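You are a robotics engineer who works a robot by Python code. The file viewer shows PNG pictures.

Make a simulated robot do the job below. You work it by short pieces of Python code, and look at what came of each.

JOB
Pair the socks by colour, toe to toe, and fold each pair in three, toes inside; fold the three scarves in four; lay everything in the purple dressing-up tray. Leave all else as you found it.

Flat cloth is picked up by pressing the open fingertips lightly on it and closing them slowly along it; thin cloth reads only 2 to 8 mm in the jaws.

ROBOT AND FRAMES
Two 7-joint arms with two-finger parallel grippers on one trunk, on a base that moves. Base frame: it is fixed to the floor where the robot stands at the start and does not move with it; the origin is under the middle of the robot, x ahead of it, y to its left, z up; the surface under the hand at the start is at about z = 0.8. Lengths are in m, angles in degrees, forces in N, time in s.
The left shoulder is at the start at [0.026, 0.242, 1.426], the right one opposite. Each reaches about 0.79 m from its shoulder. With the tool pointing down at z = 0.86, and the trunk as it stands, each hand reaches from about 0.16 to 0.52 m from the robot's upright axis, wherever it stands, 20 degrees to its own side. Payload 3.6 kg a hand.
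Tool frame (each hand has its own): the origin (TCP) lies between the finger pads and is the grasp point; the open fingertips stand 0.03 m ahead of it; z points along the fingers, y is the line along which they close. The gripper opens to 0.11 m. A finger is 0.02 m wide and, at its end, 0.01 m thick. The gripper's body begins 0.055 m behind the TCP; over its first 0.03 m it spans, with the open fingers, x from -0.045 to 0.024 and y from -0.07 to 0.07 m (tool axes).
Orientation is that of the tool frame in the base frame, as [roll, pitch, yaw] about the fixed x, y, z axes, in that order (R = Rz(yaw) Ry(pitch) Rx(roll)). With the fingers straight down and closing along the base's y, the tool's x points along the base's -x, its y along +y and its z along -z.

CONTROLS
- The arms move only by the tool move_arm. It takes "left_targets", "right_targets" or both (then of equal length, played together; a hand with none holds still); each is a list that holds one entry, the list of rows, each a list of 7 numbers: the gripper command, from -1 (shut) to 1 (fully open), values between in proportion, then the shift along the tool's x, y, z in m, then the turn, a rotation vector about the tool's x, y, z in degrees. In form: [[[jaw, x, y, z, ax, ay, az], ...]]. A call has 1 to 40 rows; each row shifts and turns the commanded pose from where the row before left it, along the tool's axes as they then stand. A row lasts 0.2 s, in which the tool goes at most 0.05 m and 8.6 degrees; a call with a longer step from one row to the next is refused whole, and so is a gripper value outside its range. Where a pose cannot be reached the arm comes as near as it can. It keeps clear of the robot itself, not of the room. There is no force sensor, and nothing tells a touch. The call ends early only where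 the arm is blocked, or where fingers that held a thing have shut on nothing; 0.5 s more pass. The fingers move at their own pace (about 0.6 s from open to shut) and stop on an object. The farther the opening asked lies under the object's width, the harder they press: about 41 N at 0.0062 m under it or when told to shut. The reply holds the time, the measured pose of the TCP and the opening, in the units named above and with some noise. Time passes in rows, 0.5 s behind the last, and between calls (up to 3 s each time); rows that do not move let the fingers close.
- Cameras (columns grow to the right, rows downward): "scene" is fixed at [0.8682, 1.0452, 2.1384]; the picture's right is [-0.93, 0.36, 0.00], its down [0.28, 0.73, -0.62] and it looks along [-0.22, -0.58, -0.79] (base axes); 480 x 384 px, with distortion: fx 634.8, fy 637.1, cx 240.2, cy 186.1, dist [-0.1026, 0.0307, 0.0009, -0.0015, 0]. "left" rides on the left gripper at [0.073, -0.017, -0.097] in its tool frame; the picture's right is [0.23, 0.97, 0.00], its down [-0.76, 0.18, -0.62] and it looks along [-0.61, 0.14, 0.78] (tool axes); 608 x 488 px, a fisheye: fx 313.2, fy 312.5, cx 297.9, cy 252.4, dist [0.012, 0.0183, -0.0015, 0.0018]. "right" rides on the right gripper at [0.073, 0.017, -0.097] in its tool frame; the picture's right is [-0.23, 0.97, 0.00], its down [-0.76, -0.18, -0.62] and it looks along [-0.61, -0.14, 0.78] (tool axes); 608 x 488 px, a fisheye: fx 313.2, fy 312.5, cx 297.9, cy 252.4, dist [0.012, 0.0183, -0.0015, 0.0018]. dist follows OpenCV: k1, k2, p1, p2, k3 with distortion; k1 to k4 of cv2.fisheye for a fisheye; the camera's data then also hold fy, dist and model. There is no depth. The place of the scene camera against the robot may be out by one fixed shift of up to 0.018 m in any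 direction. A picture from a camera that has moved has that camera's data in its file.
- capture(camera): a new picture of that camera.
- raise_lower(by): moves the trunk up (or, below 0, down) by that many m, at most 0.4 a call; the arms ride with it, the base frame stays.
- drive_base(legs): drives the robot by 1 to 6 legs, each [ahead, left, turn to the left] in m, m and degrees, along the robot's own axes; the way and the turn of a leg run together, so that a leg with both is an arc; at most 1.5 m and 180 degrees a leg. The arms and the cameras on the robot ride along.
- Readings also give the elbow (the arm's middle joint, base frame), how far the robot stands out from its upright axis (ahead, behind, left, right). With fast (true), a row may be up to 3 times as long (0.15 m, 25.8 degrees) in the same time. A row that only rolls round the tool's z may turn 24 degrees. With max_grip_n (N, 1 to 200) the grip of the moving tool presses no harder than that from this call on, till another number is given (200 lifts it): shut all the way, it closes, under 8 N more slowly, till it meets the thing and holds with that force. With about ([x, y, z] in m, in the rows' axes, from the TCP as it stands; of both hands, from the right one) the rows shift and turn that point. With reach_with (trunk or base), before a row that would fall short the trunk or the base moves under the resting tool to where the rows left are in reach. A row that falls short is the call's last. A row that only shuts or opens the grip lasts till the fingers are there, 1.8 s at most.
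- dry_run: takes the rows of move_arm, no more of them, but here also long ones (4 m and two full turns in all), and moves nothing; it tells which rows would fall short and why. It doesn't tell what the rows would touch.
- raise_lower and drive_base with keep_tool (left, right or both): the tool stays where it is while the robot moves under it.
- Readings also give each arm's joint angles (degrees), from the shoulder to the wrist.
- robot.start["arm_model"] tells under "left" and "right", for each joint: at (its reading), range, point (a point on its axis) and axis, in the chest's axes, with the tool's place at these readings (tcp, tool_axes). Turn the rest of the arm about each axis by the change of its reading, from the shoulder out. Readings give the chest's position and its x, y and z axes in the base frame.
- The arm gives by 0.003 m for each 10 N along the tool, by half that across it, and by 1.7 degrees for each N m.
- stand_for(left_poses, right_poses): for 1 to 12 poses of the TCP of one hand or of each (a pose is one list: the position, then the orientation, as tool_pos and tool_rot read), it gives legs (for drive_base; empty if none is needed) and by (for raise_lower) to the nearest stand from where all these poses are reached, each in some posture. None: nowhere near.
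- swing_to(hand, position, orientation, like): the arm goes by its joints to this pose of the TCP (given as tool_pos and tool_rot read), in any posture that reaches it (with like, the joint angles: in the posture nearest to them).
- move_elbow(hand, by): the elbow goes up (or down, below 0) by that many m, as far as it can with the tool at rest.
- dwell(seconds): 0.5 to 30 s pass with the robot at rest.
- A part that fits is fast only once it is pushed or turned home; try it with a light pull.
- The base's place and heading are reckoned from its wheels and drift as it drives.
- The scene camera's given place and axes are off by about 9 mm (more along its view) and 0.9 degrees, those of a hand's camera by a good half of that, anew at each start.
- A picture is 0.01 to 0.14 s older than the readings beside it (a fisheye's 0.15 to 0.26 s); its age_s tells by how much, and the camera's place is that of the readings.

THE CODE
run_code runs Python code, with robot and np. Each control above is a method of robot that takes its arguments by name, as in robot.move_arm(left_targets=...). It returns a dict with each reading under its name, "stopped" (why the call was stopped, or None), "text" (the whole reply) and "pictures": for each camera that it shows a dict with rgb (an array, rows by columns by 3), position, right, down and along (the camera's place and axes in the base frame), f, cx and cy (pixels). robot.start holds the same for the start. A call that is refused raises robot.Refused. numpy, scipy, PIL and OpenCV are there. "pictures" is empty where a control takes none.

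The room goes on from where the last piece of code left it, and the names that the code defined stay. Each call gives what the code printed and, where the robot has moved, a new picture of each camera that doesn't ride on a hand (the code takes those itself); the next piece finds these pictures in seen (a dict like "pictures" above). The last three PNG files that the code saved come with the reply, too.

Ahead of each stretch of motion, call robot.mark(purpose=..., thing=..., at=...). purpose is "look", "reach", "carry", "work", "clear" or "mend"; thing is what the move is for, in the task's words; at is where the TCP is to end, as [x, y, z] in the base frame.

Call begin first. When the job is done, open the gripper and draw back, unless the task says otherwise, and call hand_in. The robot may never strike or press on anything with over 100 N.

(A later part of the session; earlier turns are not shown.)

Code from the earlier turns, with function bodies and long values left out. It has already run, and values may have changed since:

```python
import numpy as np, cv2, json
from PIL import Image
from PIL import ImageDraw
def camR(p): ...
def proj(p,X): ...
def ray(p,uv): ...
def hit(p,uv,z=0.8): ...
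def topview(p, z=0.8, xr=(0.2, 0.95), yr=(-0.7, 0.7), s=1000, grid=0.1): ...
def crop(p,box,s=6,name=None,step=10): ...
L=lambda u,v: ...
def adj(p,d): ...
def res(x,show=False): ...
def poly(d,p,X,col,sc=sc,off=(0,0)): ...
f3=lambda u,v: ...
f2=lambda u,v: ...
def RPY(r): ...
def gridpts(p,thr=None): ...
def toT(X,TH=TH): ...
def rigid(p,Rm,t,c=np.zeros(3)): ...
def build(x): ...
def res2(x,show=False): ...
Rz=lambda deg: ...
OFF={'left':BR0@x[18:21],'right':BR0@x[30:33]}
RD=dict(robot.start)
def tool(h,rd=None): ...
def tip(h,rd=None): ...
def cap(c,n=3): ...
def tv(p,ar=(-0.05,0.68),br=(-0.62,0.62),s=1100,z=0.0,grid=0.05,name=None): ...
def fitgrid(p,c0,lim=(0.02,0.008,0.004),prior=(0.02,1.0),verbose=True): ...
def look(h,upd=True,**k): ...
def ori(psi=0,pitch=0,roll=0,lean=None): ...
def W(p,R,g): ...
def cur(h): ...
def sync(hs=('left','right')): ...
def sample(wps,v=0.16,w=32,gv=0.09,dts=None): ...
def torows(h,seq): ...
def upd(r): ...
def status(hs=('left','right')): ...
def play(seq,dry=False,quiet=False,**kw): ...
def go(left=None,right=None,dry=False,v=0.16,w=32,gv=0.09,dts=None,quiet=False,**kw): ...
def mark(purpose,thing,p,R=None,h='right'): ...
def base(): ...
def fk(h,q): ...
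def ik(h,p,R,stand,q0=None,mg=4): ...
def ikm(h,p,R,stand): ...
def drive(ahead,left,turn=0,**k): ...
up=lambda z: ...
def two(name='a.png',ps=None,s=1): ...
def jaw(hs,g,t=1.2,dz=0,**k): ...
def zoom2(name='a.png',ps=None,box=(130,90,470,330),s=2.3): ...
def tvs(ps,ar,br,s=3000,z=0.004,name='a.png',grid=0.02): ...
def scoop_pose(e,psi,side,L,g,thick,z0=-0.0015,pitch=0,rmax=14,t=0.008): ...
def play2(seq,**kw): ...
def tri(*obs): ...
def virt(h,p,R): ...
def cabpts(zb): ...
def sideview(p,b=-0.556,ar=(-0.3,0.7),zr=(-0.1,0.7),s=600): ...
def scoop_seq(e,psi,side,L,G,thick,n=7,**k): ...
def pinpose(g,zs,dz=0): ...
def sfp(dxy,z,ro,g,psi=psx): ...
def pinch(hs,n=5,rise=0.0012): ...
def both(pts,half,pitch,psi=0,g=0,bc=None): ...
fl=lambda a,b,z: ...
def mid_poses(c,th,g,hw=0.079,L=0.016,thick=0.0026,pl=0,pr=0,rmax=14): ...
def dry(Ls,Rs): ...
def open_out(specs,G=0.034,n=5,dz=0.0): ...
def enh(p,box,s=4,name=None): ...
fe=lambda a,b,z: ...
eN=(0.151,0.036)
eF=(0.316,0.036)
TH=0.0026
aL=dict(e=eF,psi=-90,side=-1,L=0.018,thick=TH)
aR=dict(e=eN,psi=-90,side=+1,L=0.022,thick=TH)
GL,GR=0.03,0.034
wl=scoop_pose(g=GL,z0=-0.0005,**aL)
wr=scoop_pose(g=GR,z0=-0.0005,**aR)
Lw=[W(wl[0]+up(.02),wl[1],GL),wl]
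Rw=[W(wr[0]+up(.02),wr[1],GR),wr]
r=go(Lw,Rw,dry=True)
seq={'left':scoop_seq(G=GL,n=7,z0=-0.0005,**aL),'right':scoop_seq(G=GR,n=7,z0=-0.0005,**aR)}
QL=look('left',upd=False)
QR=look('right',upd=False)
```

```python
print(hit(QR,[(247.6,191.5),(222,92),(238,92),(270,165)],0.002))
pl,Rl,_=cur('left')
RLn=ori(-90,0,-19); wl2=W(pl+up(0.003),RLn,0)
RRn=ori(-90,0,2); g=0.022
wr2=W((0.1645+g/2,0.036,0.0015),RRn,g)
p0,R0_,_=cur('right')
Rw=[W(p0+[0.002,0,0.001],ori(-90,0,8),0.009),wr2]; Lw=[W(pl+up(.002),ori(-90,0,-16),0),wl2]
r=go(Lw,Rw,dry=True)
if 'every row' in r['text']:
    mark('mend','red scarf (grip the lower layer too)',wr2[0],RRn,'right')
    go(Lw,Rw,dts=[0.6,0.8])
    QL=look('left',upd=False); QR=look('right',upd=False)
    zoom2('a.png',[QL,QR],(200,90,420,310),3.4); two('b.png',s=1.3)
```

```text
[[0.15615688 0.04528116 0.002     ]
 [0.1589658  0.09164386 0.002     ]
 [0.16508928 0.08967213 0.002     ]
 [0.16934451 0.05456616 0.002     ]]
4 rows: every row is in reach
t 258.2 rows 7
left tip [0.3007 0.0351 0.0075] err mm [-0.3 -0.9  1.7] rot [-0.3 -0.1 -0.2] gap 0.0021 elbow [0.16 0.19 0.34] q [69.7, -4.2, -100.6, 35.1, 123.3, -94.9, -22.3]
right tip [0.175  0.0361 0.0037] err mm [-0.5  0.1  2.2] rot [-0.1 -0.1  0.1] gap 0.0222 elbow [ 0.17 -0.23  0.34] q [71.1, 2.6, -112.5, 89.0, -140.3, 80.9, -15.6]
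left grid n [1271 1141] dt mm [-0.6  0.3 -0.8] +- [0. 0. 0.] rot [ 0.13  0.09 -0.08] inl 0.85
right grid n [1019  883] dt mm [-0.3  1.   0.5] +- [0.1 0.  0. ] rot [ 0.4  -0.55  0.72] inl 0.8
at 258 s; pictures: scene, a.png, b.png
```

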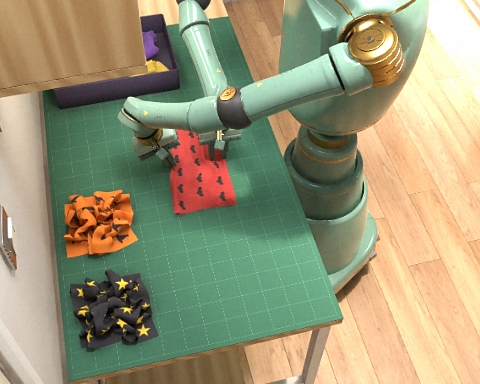

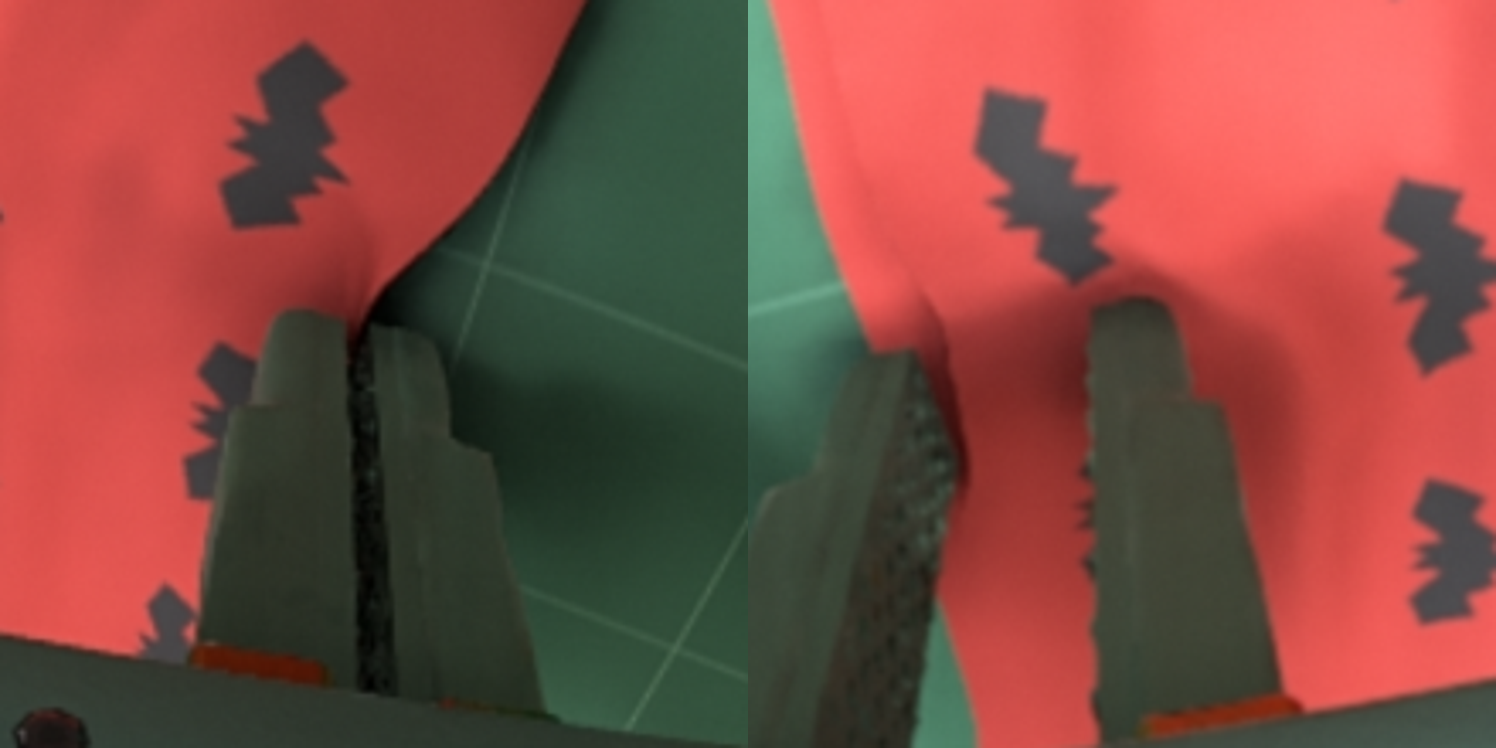

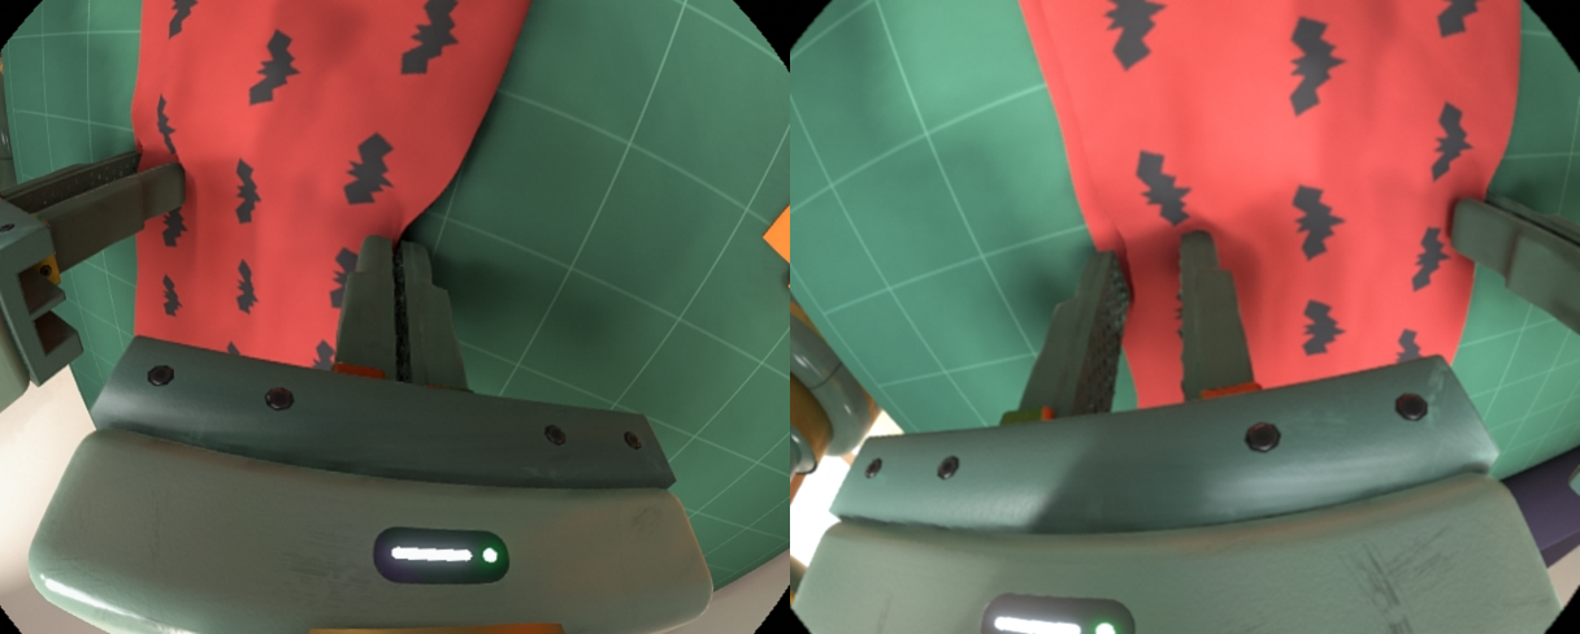

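```python
aR2=dict(e=(0.1645,0.036),psi=-90,side=+1,L=0.022,thick=0.002)
sq=scoop_seq(G=0.022,n=5,z0=-0.0002,**aR2)
mark('work','red scarf (grip both layers at the middle)',sq[-1][0],sq[-1][1],'right')
play2({'right':sq})
QL=look('left',upd=False); QR=look('right',upd=False)
zoom2('a.png',[QR],(200,90,420,310),4); two('b.png',s=1.3)
```

```text
t 259.6
right tip [0.1805 0.0364 0.0044] err mm [-3.   0.4  1.9] rot [ 0.6  0.  -0.3] gap 0.0027 elbow [ 0.17 -0.22  0.34] q [71.9, 2.1, -114.7, 91.5, -146.7, 81.3, -10.3]
left grid n [1321 1220] dt mm [-0.8  0.4 -0.6] +- [0. 0. 0.] rot [ 0.2   0.01 -0.09] inl 0.86
right grid n [1023  980] dt mm [-1.6  1.1  0.3] +- [0. 0. 0.] rot [0.66 0.5  0.37] inl 0.82
at 260 s; pictures: scene, a.png, b.png
```

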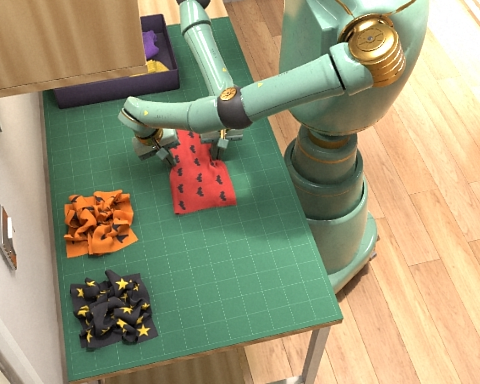

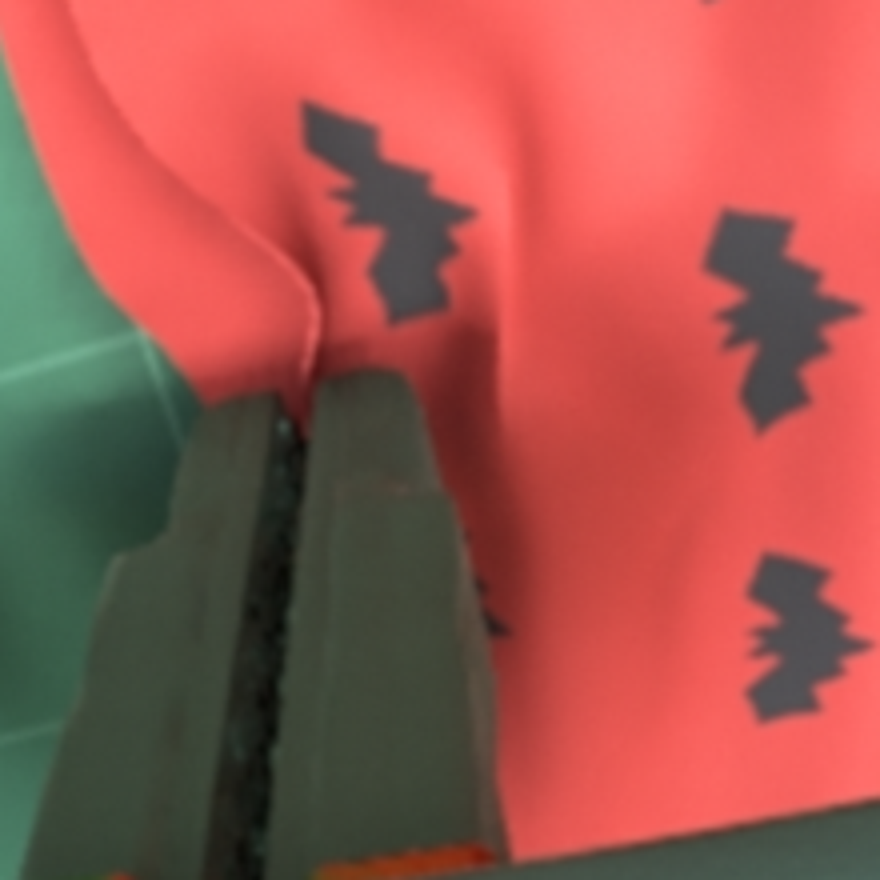

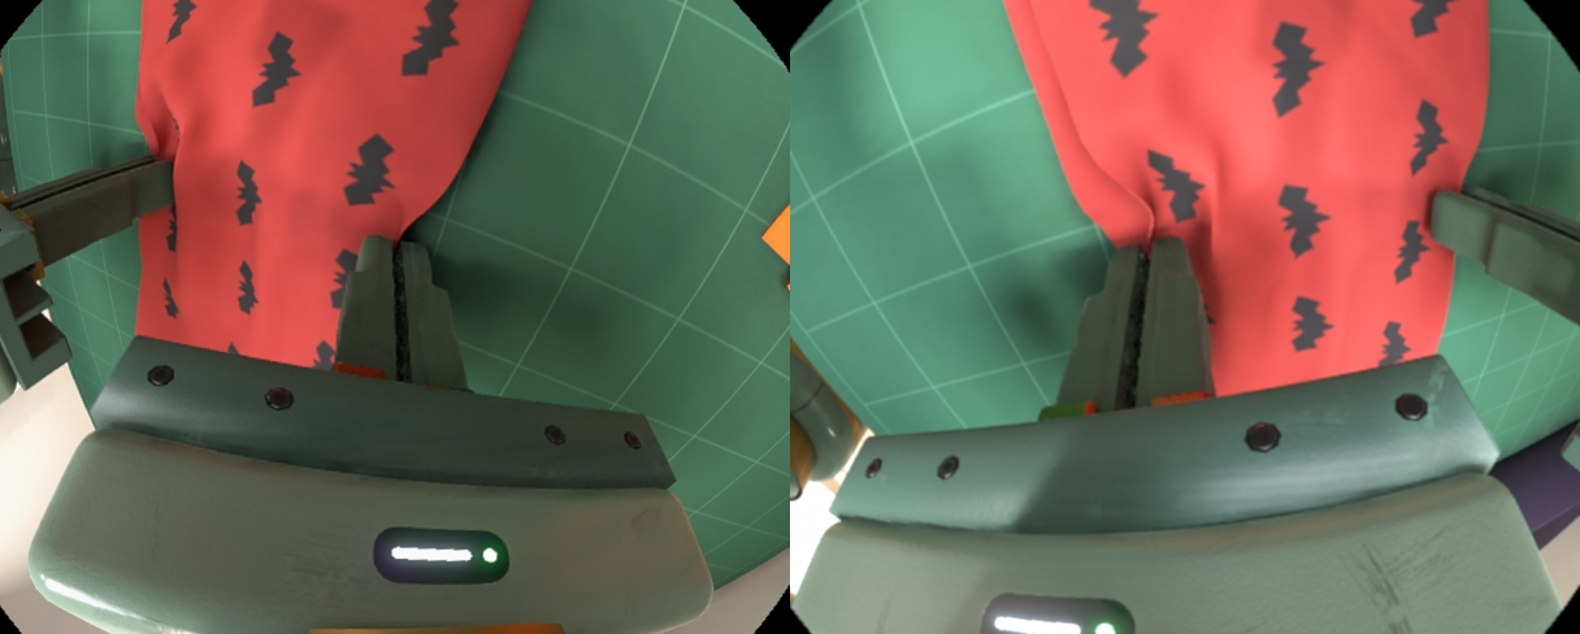

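```python
def pair(c,th,hs=0.0595,lean=(14,14),pitch=0,g=0):
    d=np.array([np.cos(np.radians(th)),np.sin(np.radians(th)),0]); c=np.array(c,float)
    return W(c+hs*d,ori(-90+th,pitch,-lean[0]),g),W(c-hs*d,ori(-90+th,pitch,lean[1]),g)
P=[pair((0.2405,0.036,0.025),0,0.06,(17,11)),pair((0.238,0.036,0.06),0,0.061,(14,14))]
mark('work','red scarf (second fold: lift it by the middle)',P[-1][1][0],P[-1][1][1],'right')
go([p[0] for p in P],[p[1] for p in P],v=0.07)
QL=look('left',upd=False); QR=look('right',upd=False)
two('b.png',s=1.3); S=cap('scene',3); crop(S,(120,50,320,230),5,'c.png')
```

```text
t 261.1 rows 6
left tip [0.2984 0.0362 0.0615] err mm [-0.6  0.2  1.5] rot [-0.1  0.1 -0.2] gap 0.0021 elbow [0.18 0.25 0.38] q [78.5, 5.7, -103.8, 60.3, 122.3, -91.8, -8.6]
right tip [0.1765 0.0363 0.0603] err mm [-0.5  0.3  0.3] rot [ 0.2 -0.3  0. ] gap 0.0017 elbow [ 0.19 -0.22  0.38] q [79.4, 1.9, -115.0, 103.3, -151.7, 89.5, -3.0]
left grid n [1558 1309] dt mm [-0.4 -0.3 -2.1] +- [0.  0.1 0. ] rot [ 0.22 -0.06 -0.06] inl 0.88
right grid n [1420 1291] dt mm [-1.   0.3  0. ] +- [0.1 0.  0. ] rot [ 0.41 -0.14  0.51] inl 0.81
at 261 s; pictures: scene, b.png, c.png
```

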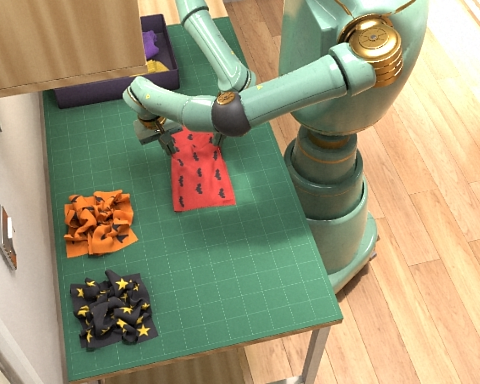

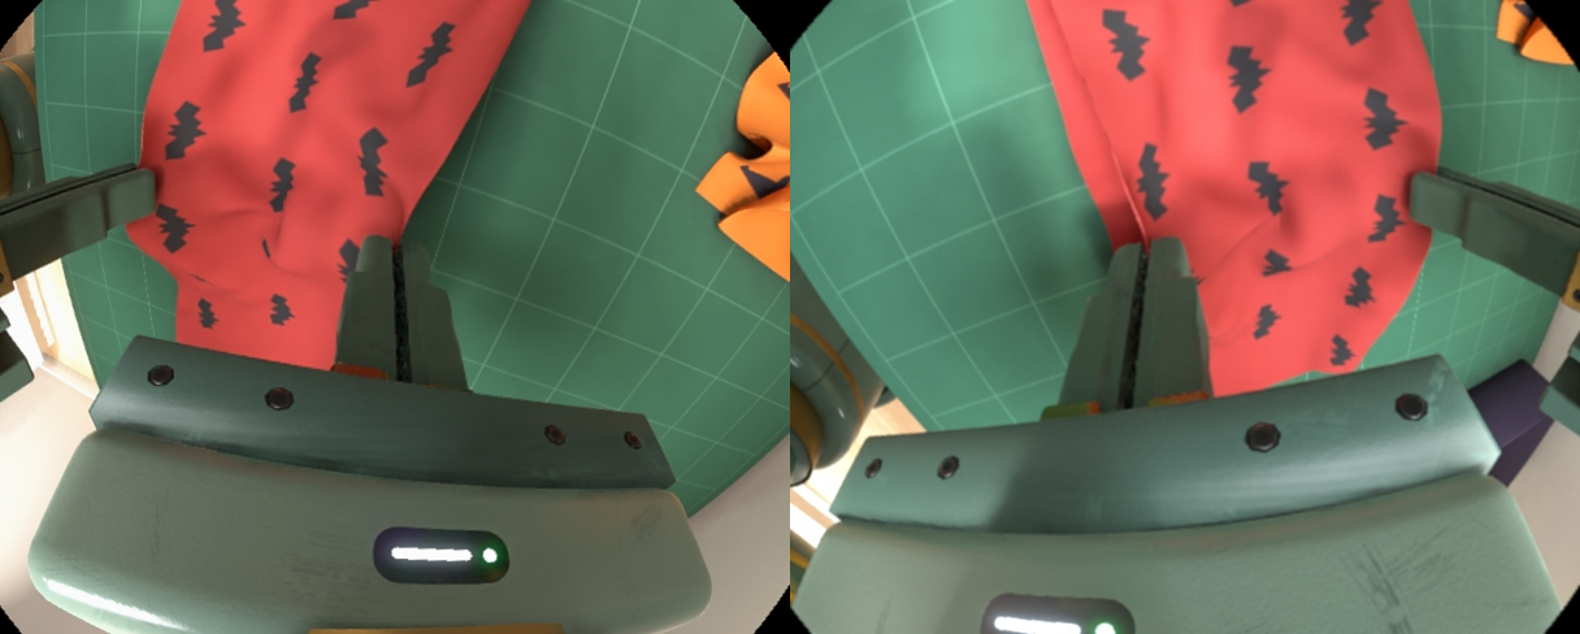

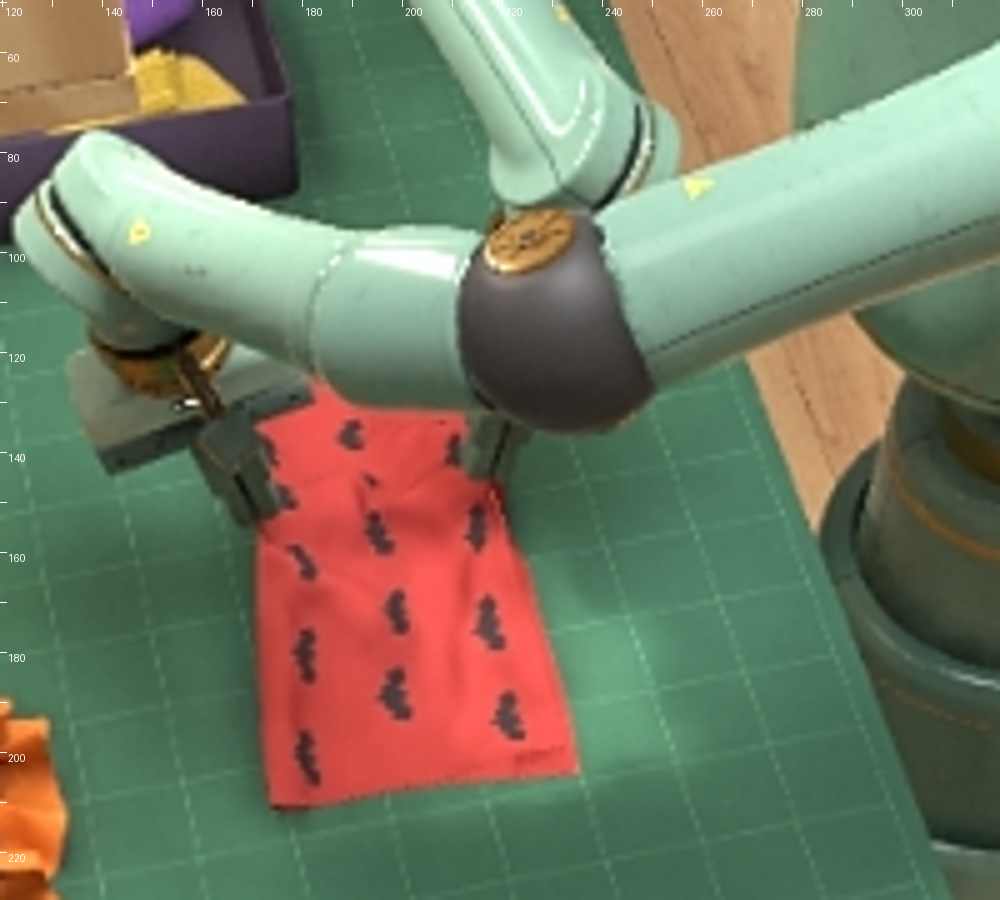

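```python
def over(p,lines,box,s=4):
    im=crop(p,box,s); d=ImageDraw.Draw(im)
    for X,col in lines:
        uv=np.array([np.ravel(proj(p,np.array(x,float))) for x in X])[:,:2]
        pts=[((u-box[0]+.5)*s,(v-box[1]+.5)*s) for u,v in uv]
        for q in pts: d.ellipse([q[0]-2,q[1]-2,q[0]+2,q[1]+2],fill=col)
    return np.array(im)
bs=np.arange(-0.1,0.2,0.01)
ln=[([(0.16,b,0.0) for b in bs],(255,255,0)),([(0.168,b,0.056) for b in bs],(0,255,255))]
Image.fromarray(np.hstack([over(QL,ln,(60,20,260,300),3),over(QR,ln,(160,20,360,300),3)])).save('a.png')
Image.fromarray(np.hstack([enh(QL,(60,20,260,300),3),enh(QR,(160,20,360,300),3)])).save('b.png')
```

```text
at 261 s; pictures: a.png, b.png
```

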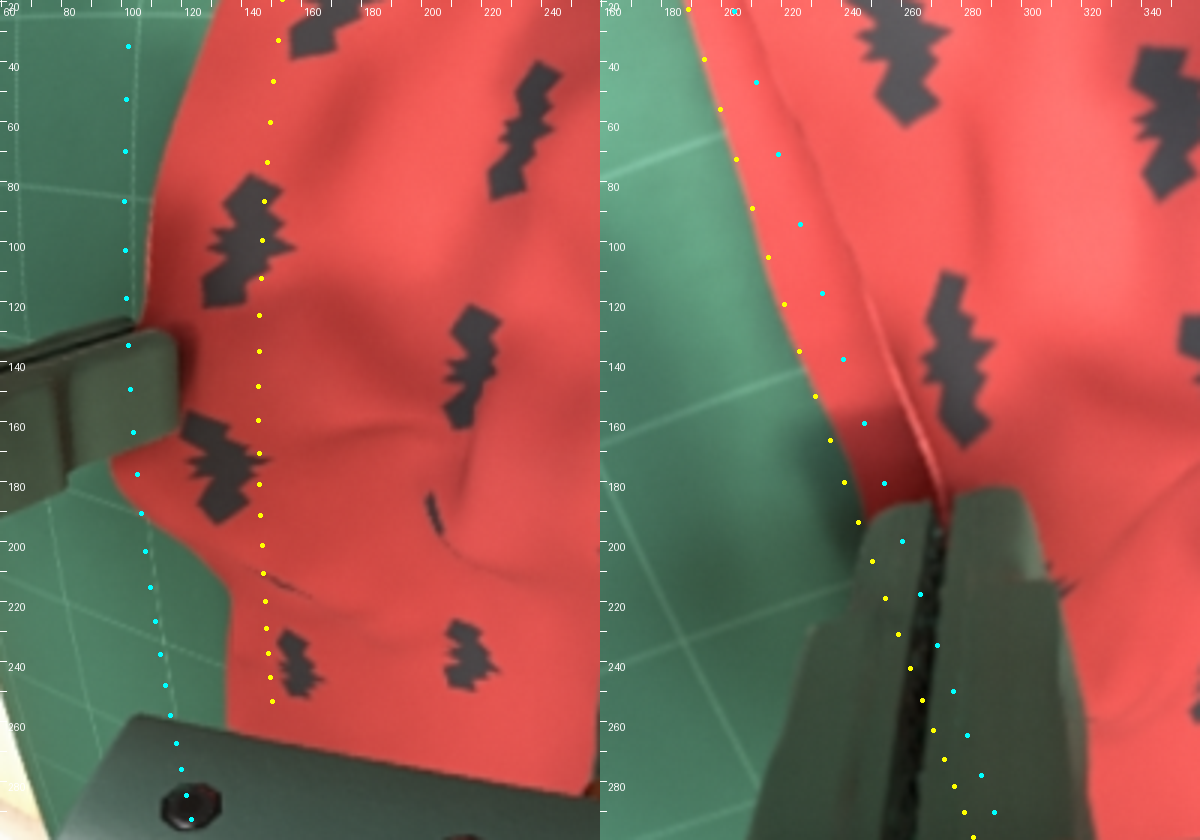

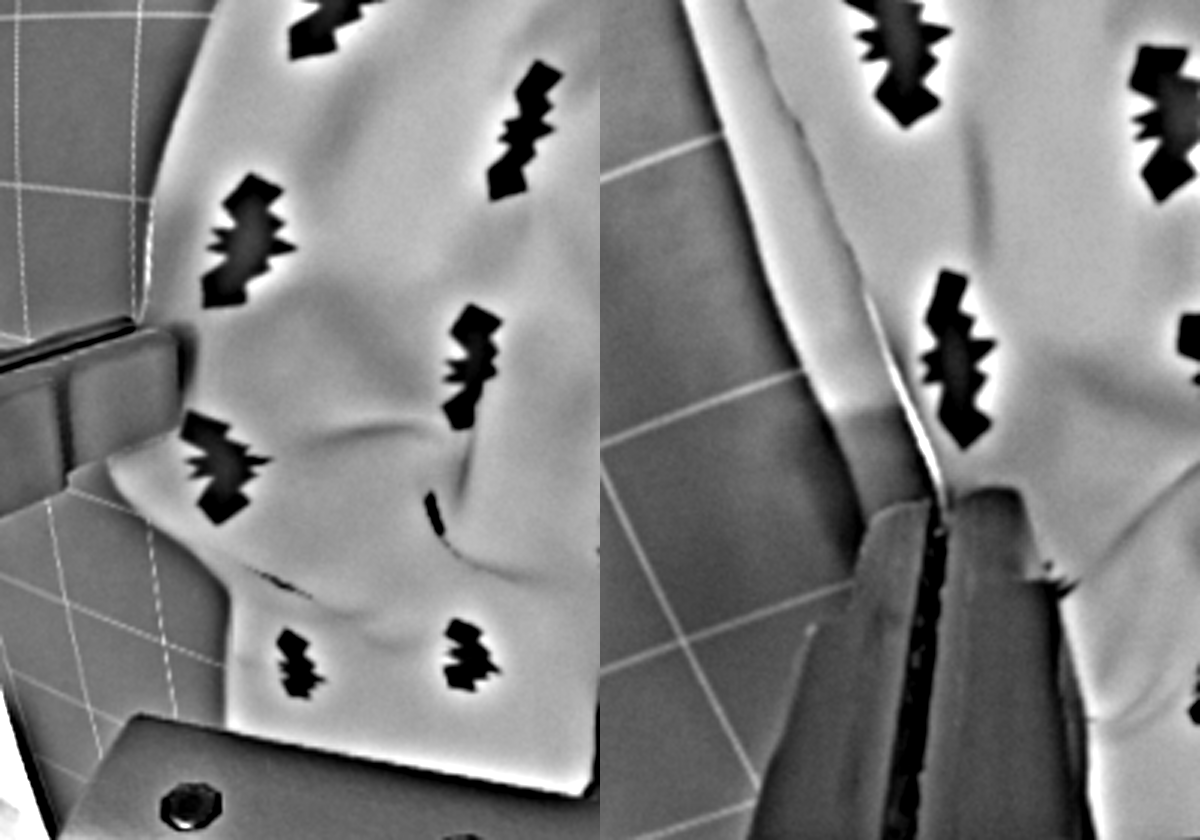

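```python
qR=RD['right_joint angles']; qL=RD['left_joint angles']
for sb in (-0.25,-0.33,-0.39):
    st2=(-0.155,sb,0.8,0.477)
    print('base b',sb)
    for (a,z,ln) in [(0.40,0.26,40),(0.55,0.18,48),(0.47,0.10,30),(0.40,0.025,12)]:
        RLt=ori(0,0,-8,lean=(ln,0)); 
        oL=ik('left',(a,-0.322,z),RLt,st2,[55,10,-70,70,85,-90,100])
        oR=[ik('right',(a,-0.455,z),ori(ps,0,0,lean=(ln,0)),st2,[80,15,-110,80,-130,60,-150]) for ps in (30,45,60)]
        print(a,z,ln,'L',oL[0],oL[1],'| R',[(o[1]) for o in oR],oR[1][0])
```

```text
base b -0.25
0.4 0.26 40 L [ 72.   2. -75.  84.  63. -99. 103.] 0.0 | R [0.0, 0.0, 0.0] [ 106.   44. -118.  111. -148.   69. -160.]
0.55 0.18 48 L [ 74. -19. -90.  19.  55. -42.  66.] 8.6 | R [0.0, 0.0, 0.0] [  87.   26. -115.   66. -146.   43. -160.]
0.47 0.1 30 L [ 68. -17. -82.  24.  66. -57.  64.] 0.0 | R [0.0, 0.0, 4.5] [  89.   25. -126.   72. -125.   44. -168.]
0.4 0.025 12 L [ 64. -19. -90.  19.  87. -62.  58.] 7.8 | R [2.6, 15.7, 29.0] [  90.   18. -143.   72. -102.   36. -168.]
base b -0.33
0.4 0.26 40 L [  67.   15.  -70.   96.   64. -101.   99.] 0.0 | R [0.0, 0.0, 0.0] [ 106.   30. -118.  107. -147.   73. -153.]
0.55 0.18 48 L [ 72.  -0. -84.  44.  49. -51.  72.] 0.0 | R [0.0, 0.0, 0.0] [  87.   15. -115.   61. -147.   48. -157.]
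0.47 0.1 30 L [ 65.   2. -79.  52.  62. -66.  71.] 0.0 | R [0.0, 0.0, 1.7] [  84.   17. -117.   67. -131.   53. -168.]
0.4 0.025 12 L [ 59.  -1. -75.  44.  75. -74.  64.] 0.0 | R [0.0, 11.8, 25.3] [  89.    7. -143.   66.  -95.   39. -168.]
base b -0.39
0.4 0.26 40 L [ 66.  25. -68. 103.  66. -98.  95.] 0.0 | R [0.0, 0.0, 0.0] [ 105.   20. -117.  102. -145.   76. -150.]
0.55 0.18 48 L [ 70.  10. -80.  55.  49. -52.  70.] 0.0 | R [0.0, 0.0, 0.0] [  86.    6. -116.   54. -144.   50. -158.]
0.47 0.1 30 L [ 63.  12. -76.  61.  63. -67.  68.] 0.0 | R [0.0, 0.0, 3.4] [  83.    8. -116.   60. -131.   56. -168.]
0.4 0.025 12 L [ 57.   9. -73.  54.  76. -76.  64.] 0.0 | R [0.0, 12.5, 26.2] [  87.   -1. -143.   60.  -91.   42. -168.]
at 261 s; pictures: none, as the robot has not moved
```

```python
wl3=W((0.302,0.036,0.008),ori(-90,0,-19),0)
wr3=W((0.193,0.036,0.007),ori(-90,0,10),0)
mark('mend','red scarf (set it down to grip the lower layer)',wr3[0],wr3[1],'right')
go([W((0.301,0.036,0.03),ori(-90,0,-17),0),wl3],[W((0.184,0.036,0.03),ori(-90,0,12),0),wr3],v=0.07)
play(open_out({'right':+1},G=0.018,n=3,dz=0.002))
p,R,g=cur('right')
Rw=[W(p+[-0.002,0,0.02],R,0.022),W((0.15,0.012,0.04),ori(-135,0,0,lean=(10,0)),0.03),W((0.16,0.036,0.028),ori(-180,-11),0.034)]
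r=go(None,Rw,dry=True,w=38)
if 'every row' in r['text']:
    go(None,Rw,w=38)
QL=look('left',upd=False); QR=look('right')
two('b.png',s=1.3); S=cap('scene',3); crop(S,(120,50,320,230),5,'c.png')
tvs([QL,QR],(0.12,0.26),(-0.06,0.14),3700,0.002,'a.png',0.02)
```

```text
t 262.8 rows 6
left tip [0.3019 0.0354 0.0088] err mm [-0.1 -0.6  0.8] rot [-0.1 -0.1 -0.2] gap 0.0021 elbow [0.16 0.19 0.34] q [70.1, -4.4, -101.1, 34.8, 124.1, -95.0, -22.5]
right tip [0.1927 0.0366 0.0074] err mm [-0.3  0.6  0.4] rot [ 0.2 -0.   0.2] gap 0.0019 elbow [ 0.17 -0.22  0.35] q [72.8, 1.9, -115.2, 91.4, -148.0, 81.2, -9.0]
t 263.7 rows 3
right tip [0.1854 0.0361 0.0089] err mm [ 0.4  0.1 -0.1] rot [-0.3 -0.   0.2] gap 0.0182 elbow [ 0.17 -0.22  0.35] q [73.0, 1.8, -115.8, 93.1, -149.4, 82.2, -7.2]
17 rows: every row is in reach
t 267.5 rows 17
right tip [0.1596 0.0366 0.0281] err mm [-0.4  0.6  0.1] rot [-0.2 -0.   0. ] gap 0.0344 elbow [ 0.18 -0.22  0.36] q [74.4, 1.6, -116.1, 100.0, -152.4, 87.1, 86.7]
left grid n [1262 1218] dt mm [-0.6  0.2 -0.7] +- [0. 0. 0.] rot [ 0.27 -0.02 -0.09] inl 0.85
right grid n [ 913 1294] dt mm [-0.5 -1.2  0.2] +- [0. 0. 0.] rot [ 0.42 -0.54  0.52] inl 0.95
at 268 s; pictures: scene, b.png, c.png, a.png
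```

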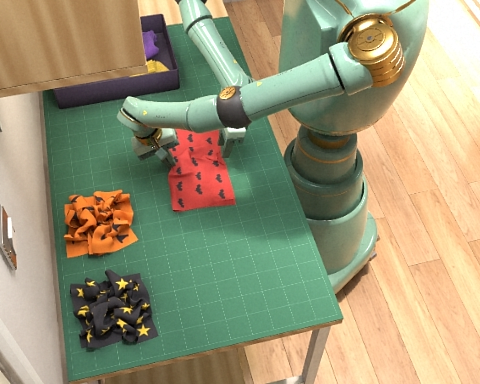

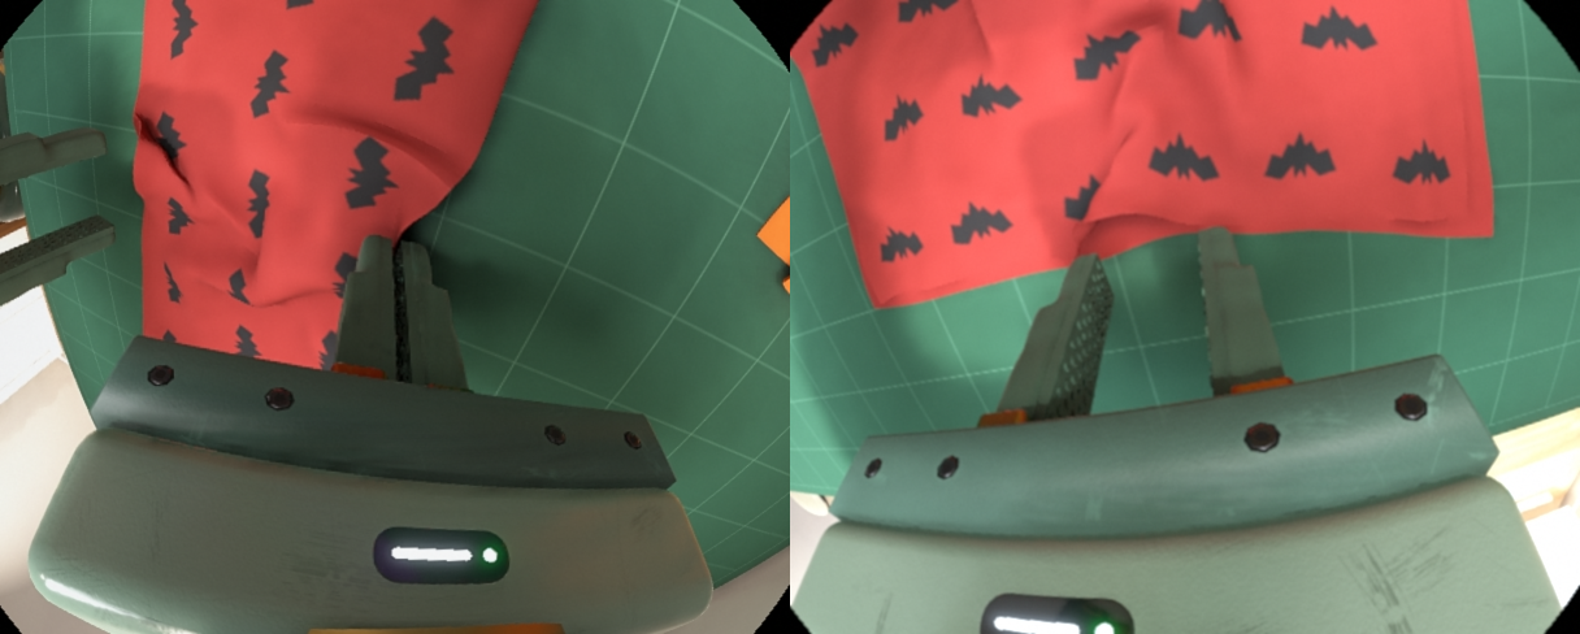

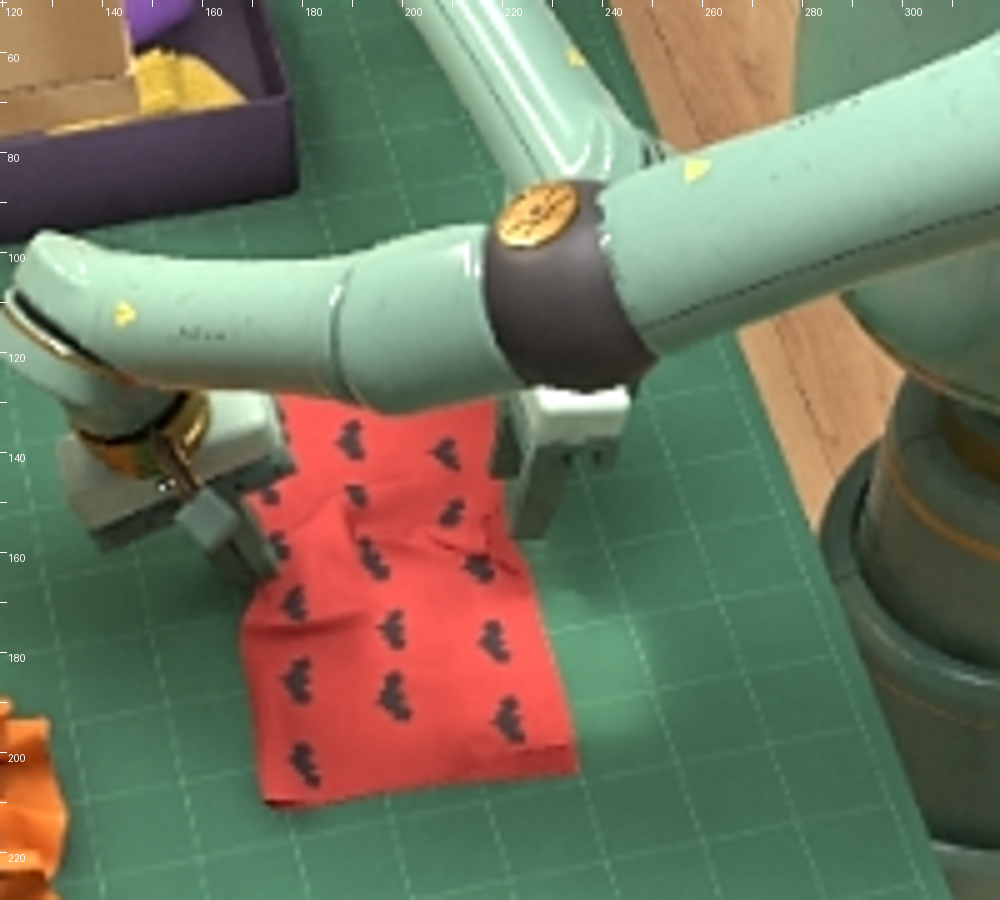

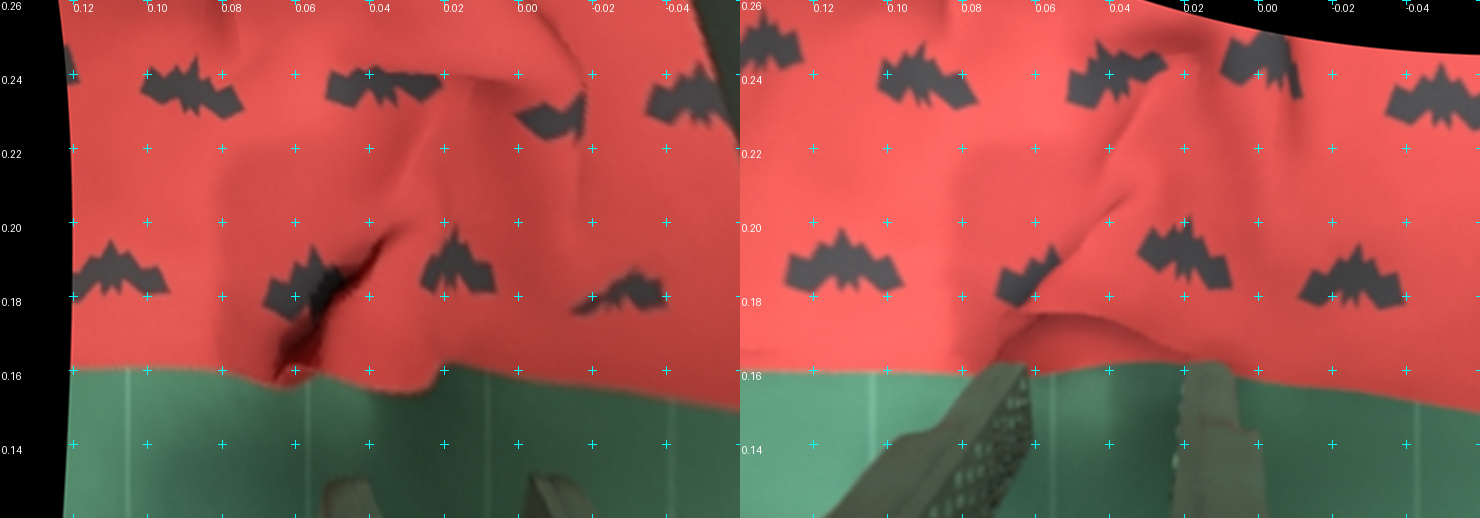

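```python
Rz_=ori(-180,-4); g=0.026
Rw=[W((0.150,0.043,0.011),Rz_,g),W((0.155,0.043,0.0055),Rz_,g),W((0.168,0.043,0.005),Rz_,g),W((0.169,0.043,0.0005),Rz_,g)]
mark('reach','red scarf (lower hem at the middle)',Rw[-1][0],Rz_,'right')
go(None,Rw,v=[0.06,0.04,0.04,0.02])
Q0=look('right',upd=False); QL0=look('left',upd=False)
zoom2('a.png',[QL0,Q0],(60,60,420,310),2.2)
```

```text
t 269.3 rows 8
right tip [0.1681 0.0431 0.0036] err mm [-0.9  0.1  3.1] rot [0.1 0.2 0. ] gap 0.0253 elbow [ 0.17 -0.22  0.34] q [70.5, 1.3, -113.1, 89.8, -143.8, 81.8, 77.3]
right grid n [704 909] dt mm [0.3 0.7 0.2] +- [0.  0.1 0.1] rot [ 0.33 -0.59  0.44] inl 0.91
left grid n [1254 1170] dt mm [-0.5  0.6 -0.9] +- [0. 0. 0.] rot [ 0.18  0.03 -0.08] inl 0.85
at 269 s; pictures: scene, a.png
```

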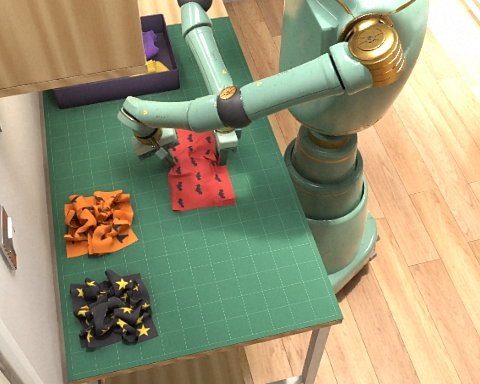

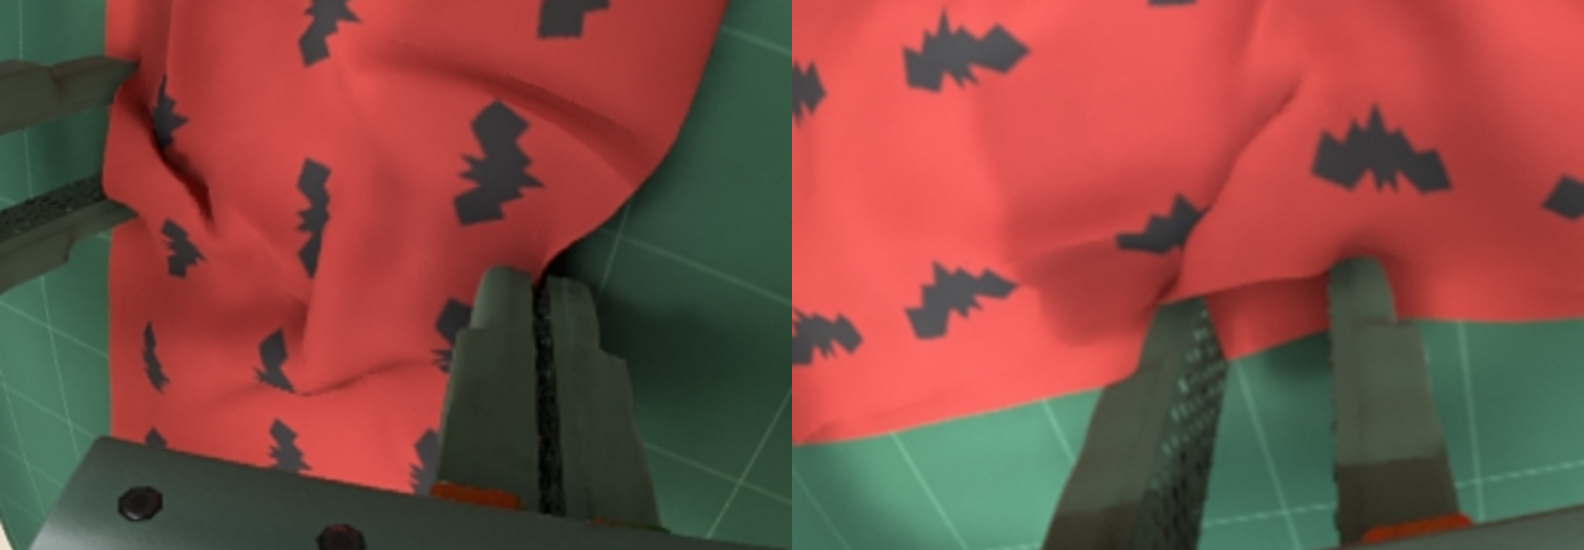

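```python
mark('work','red scarf (grip the lower hem)',cur('right')[0],Rz_,'right')
pinch(['right'],n=5,rise=0.001)
Q0=look('right',upd=False); QL0=look('left',upd=False)
zoom2('a.png',[QL0,Q0],(60,60,420,310),2.2)
Lw=[W((0.302,0.038,0.025),ori(-90,0,-17),0),W((0.300,0.038,0.05),ori(-90,0,-14),0)]
Rw=[W((0.168,0.041,0.022),ori(-180,-7),0),W((0.167,0.040,0.05),ori(-180,-10),0)]
if RD['right_finger_gap']>0.0012:
    mark('work','red scarf (second fold: lift it by the middle)',Rw[-1][0],Rw[-1][1],'right')
    go(Lw,Rw,v=0.06)
    QL=look('left',upd=False); QR=look('right',upd=False)
    two('b.png',s=1.3)
```

```text
t 276.1
right tip [0.1691 0.0437 0.0036] err mm [-1.4  0.7  2.1] rot [-0.  -0.4  0.1] gap 0.0 elbow [ 0.17 -0.22  0.34] q [70.4, 1.2, -112.8, 89.2, -142.9, 81.8, 76.5]
right grid n [706 866] dt mm [0.3 0.7 0. ] +- [0.1 0.1 0.1] rot [ 0.36 -0.6   0.44] inl 0.92
left grid n [1315 1248] dt mm [-0.7  0.3 -0.7] +- [0. 0. 0.] rot [ 0.18  0.01 -0.08] inl 0.85
at 276 s; pictures: scene, a.png
```

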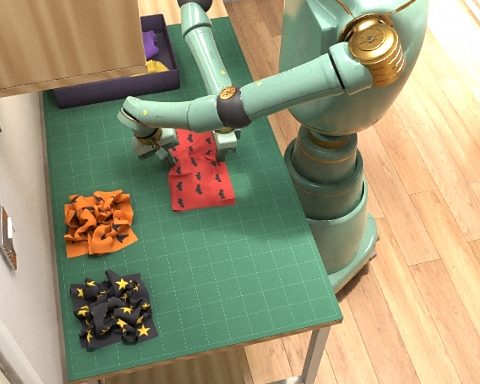

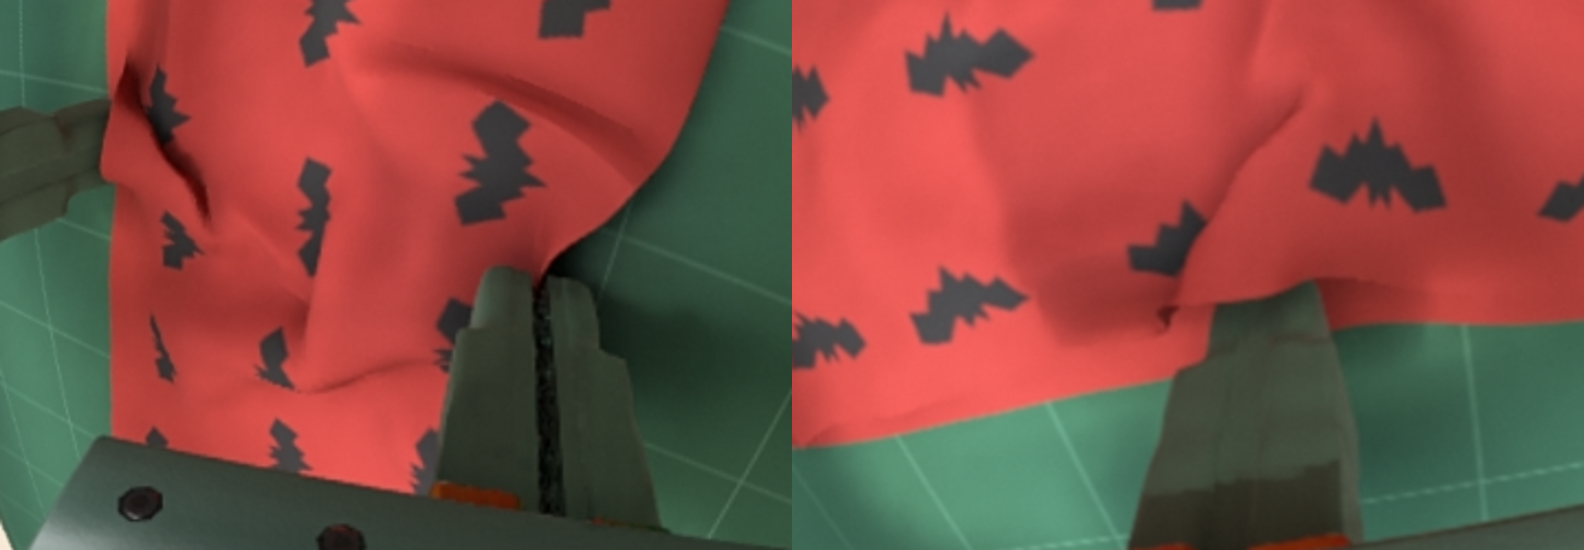

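```python
Rz_=ori(-180,-6)
Rw=[W((0.172,0.042,0.0058),Rz_,0.006),W((0.175,0.042,0.0056),Rz_,0.03),W((0.174,0.042,0.0054),Rz_,0.052),W((0.174,0.042,0.0022),Rz_,0.052)]
mark('mend','red scarf (grip the lower hem wider)',Rw[-1][0],Rz_,'right')
go(None,Rw,dts=[0.4,0.5,0.5,0.5])
Q0=look('right',upd=False); QL0=look('left',upd=False)
zoom2('a.png',[QL0,Q0],(60,60,420,310),2.2)
```

```text
t 278.3 rows 10
right tip [0.1736 0.0421 0.0045] err mm [-0.4  0.1  2.3] rot [-0.1 -0.   0. ] gap 0.0519 elbow [ 0.17 -0.22  0.34] q [70.9, 1.2, -113.6, 90.2, -145.5, 82.1, 78.5]
right grid n [710 782] dt mm [-0.   0.8  0.4] +- [0.  0.1 0.1] rot [ 0.45 -0.62  0.48] inl 0.96
left grid n [1288 1175] dt mm [-0.6  0.3 -0.8] +- [0. 0. 0.] rot [ 0.19  0.03 -0.07] inl 0.84
at 278 s; pictures: scene, a.png
```

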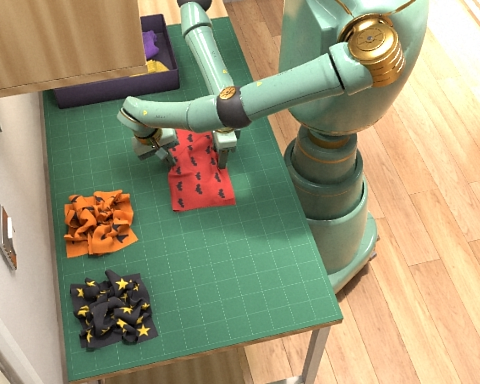

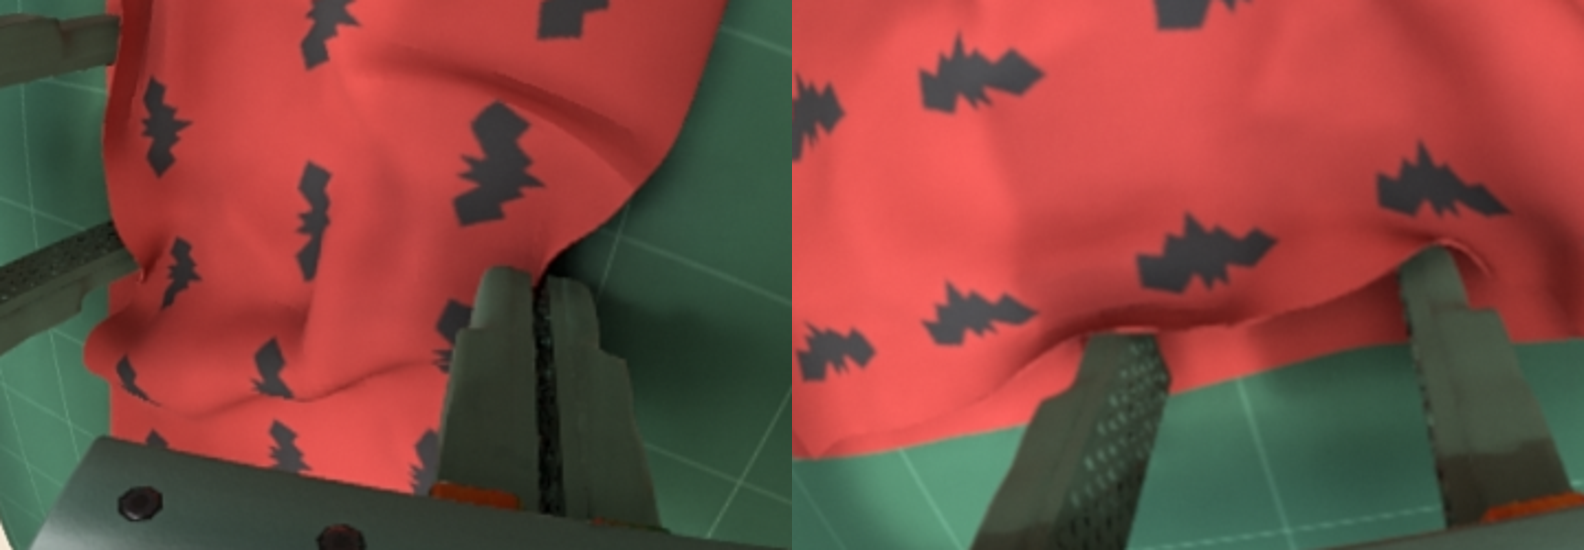

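```python
p,R,g=cur('right')
mark('work','red scarf (grip the lower hem)',p,R,'right')
play2({'right':[W(p+[0.0002*i,0,0],R,gg) for i,gg in enumerate([0.046,0.04,0.034,0.028],1)]})
Q0=look('right',upd=False); QL0=look('left',upd=False)
zoom2('a.png',[QL0,Q0],(60,60,420,310),2.2)
```

```text
t 280.4
right tip [0.1745 0.0423 0.0043] err mm [-0.3  0.3  2.1] rot [-0.2 -0.   0. ] gap 0.0276 elbow [ 0.17 -0.22  0.34] q [70.9, 1.1, -113.6, 90.1, -145.5, 82.2, 78.4]
right grid n [714 898] dt mm [0.2 0.7 0. ] +- [0.  0.1 0.1] rot [ 0.4  -0.61  0.44] inl 0.91
left grid n [1273 1170] dt mm [-0.7  0.3 -0.7] +- [0. 0. 0.] rot [ 0.19  0.01 -0.08] inl 0.85
at 280 s; pictures: scene, a.png
```

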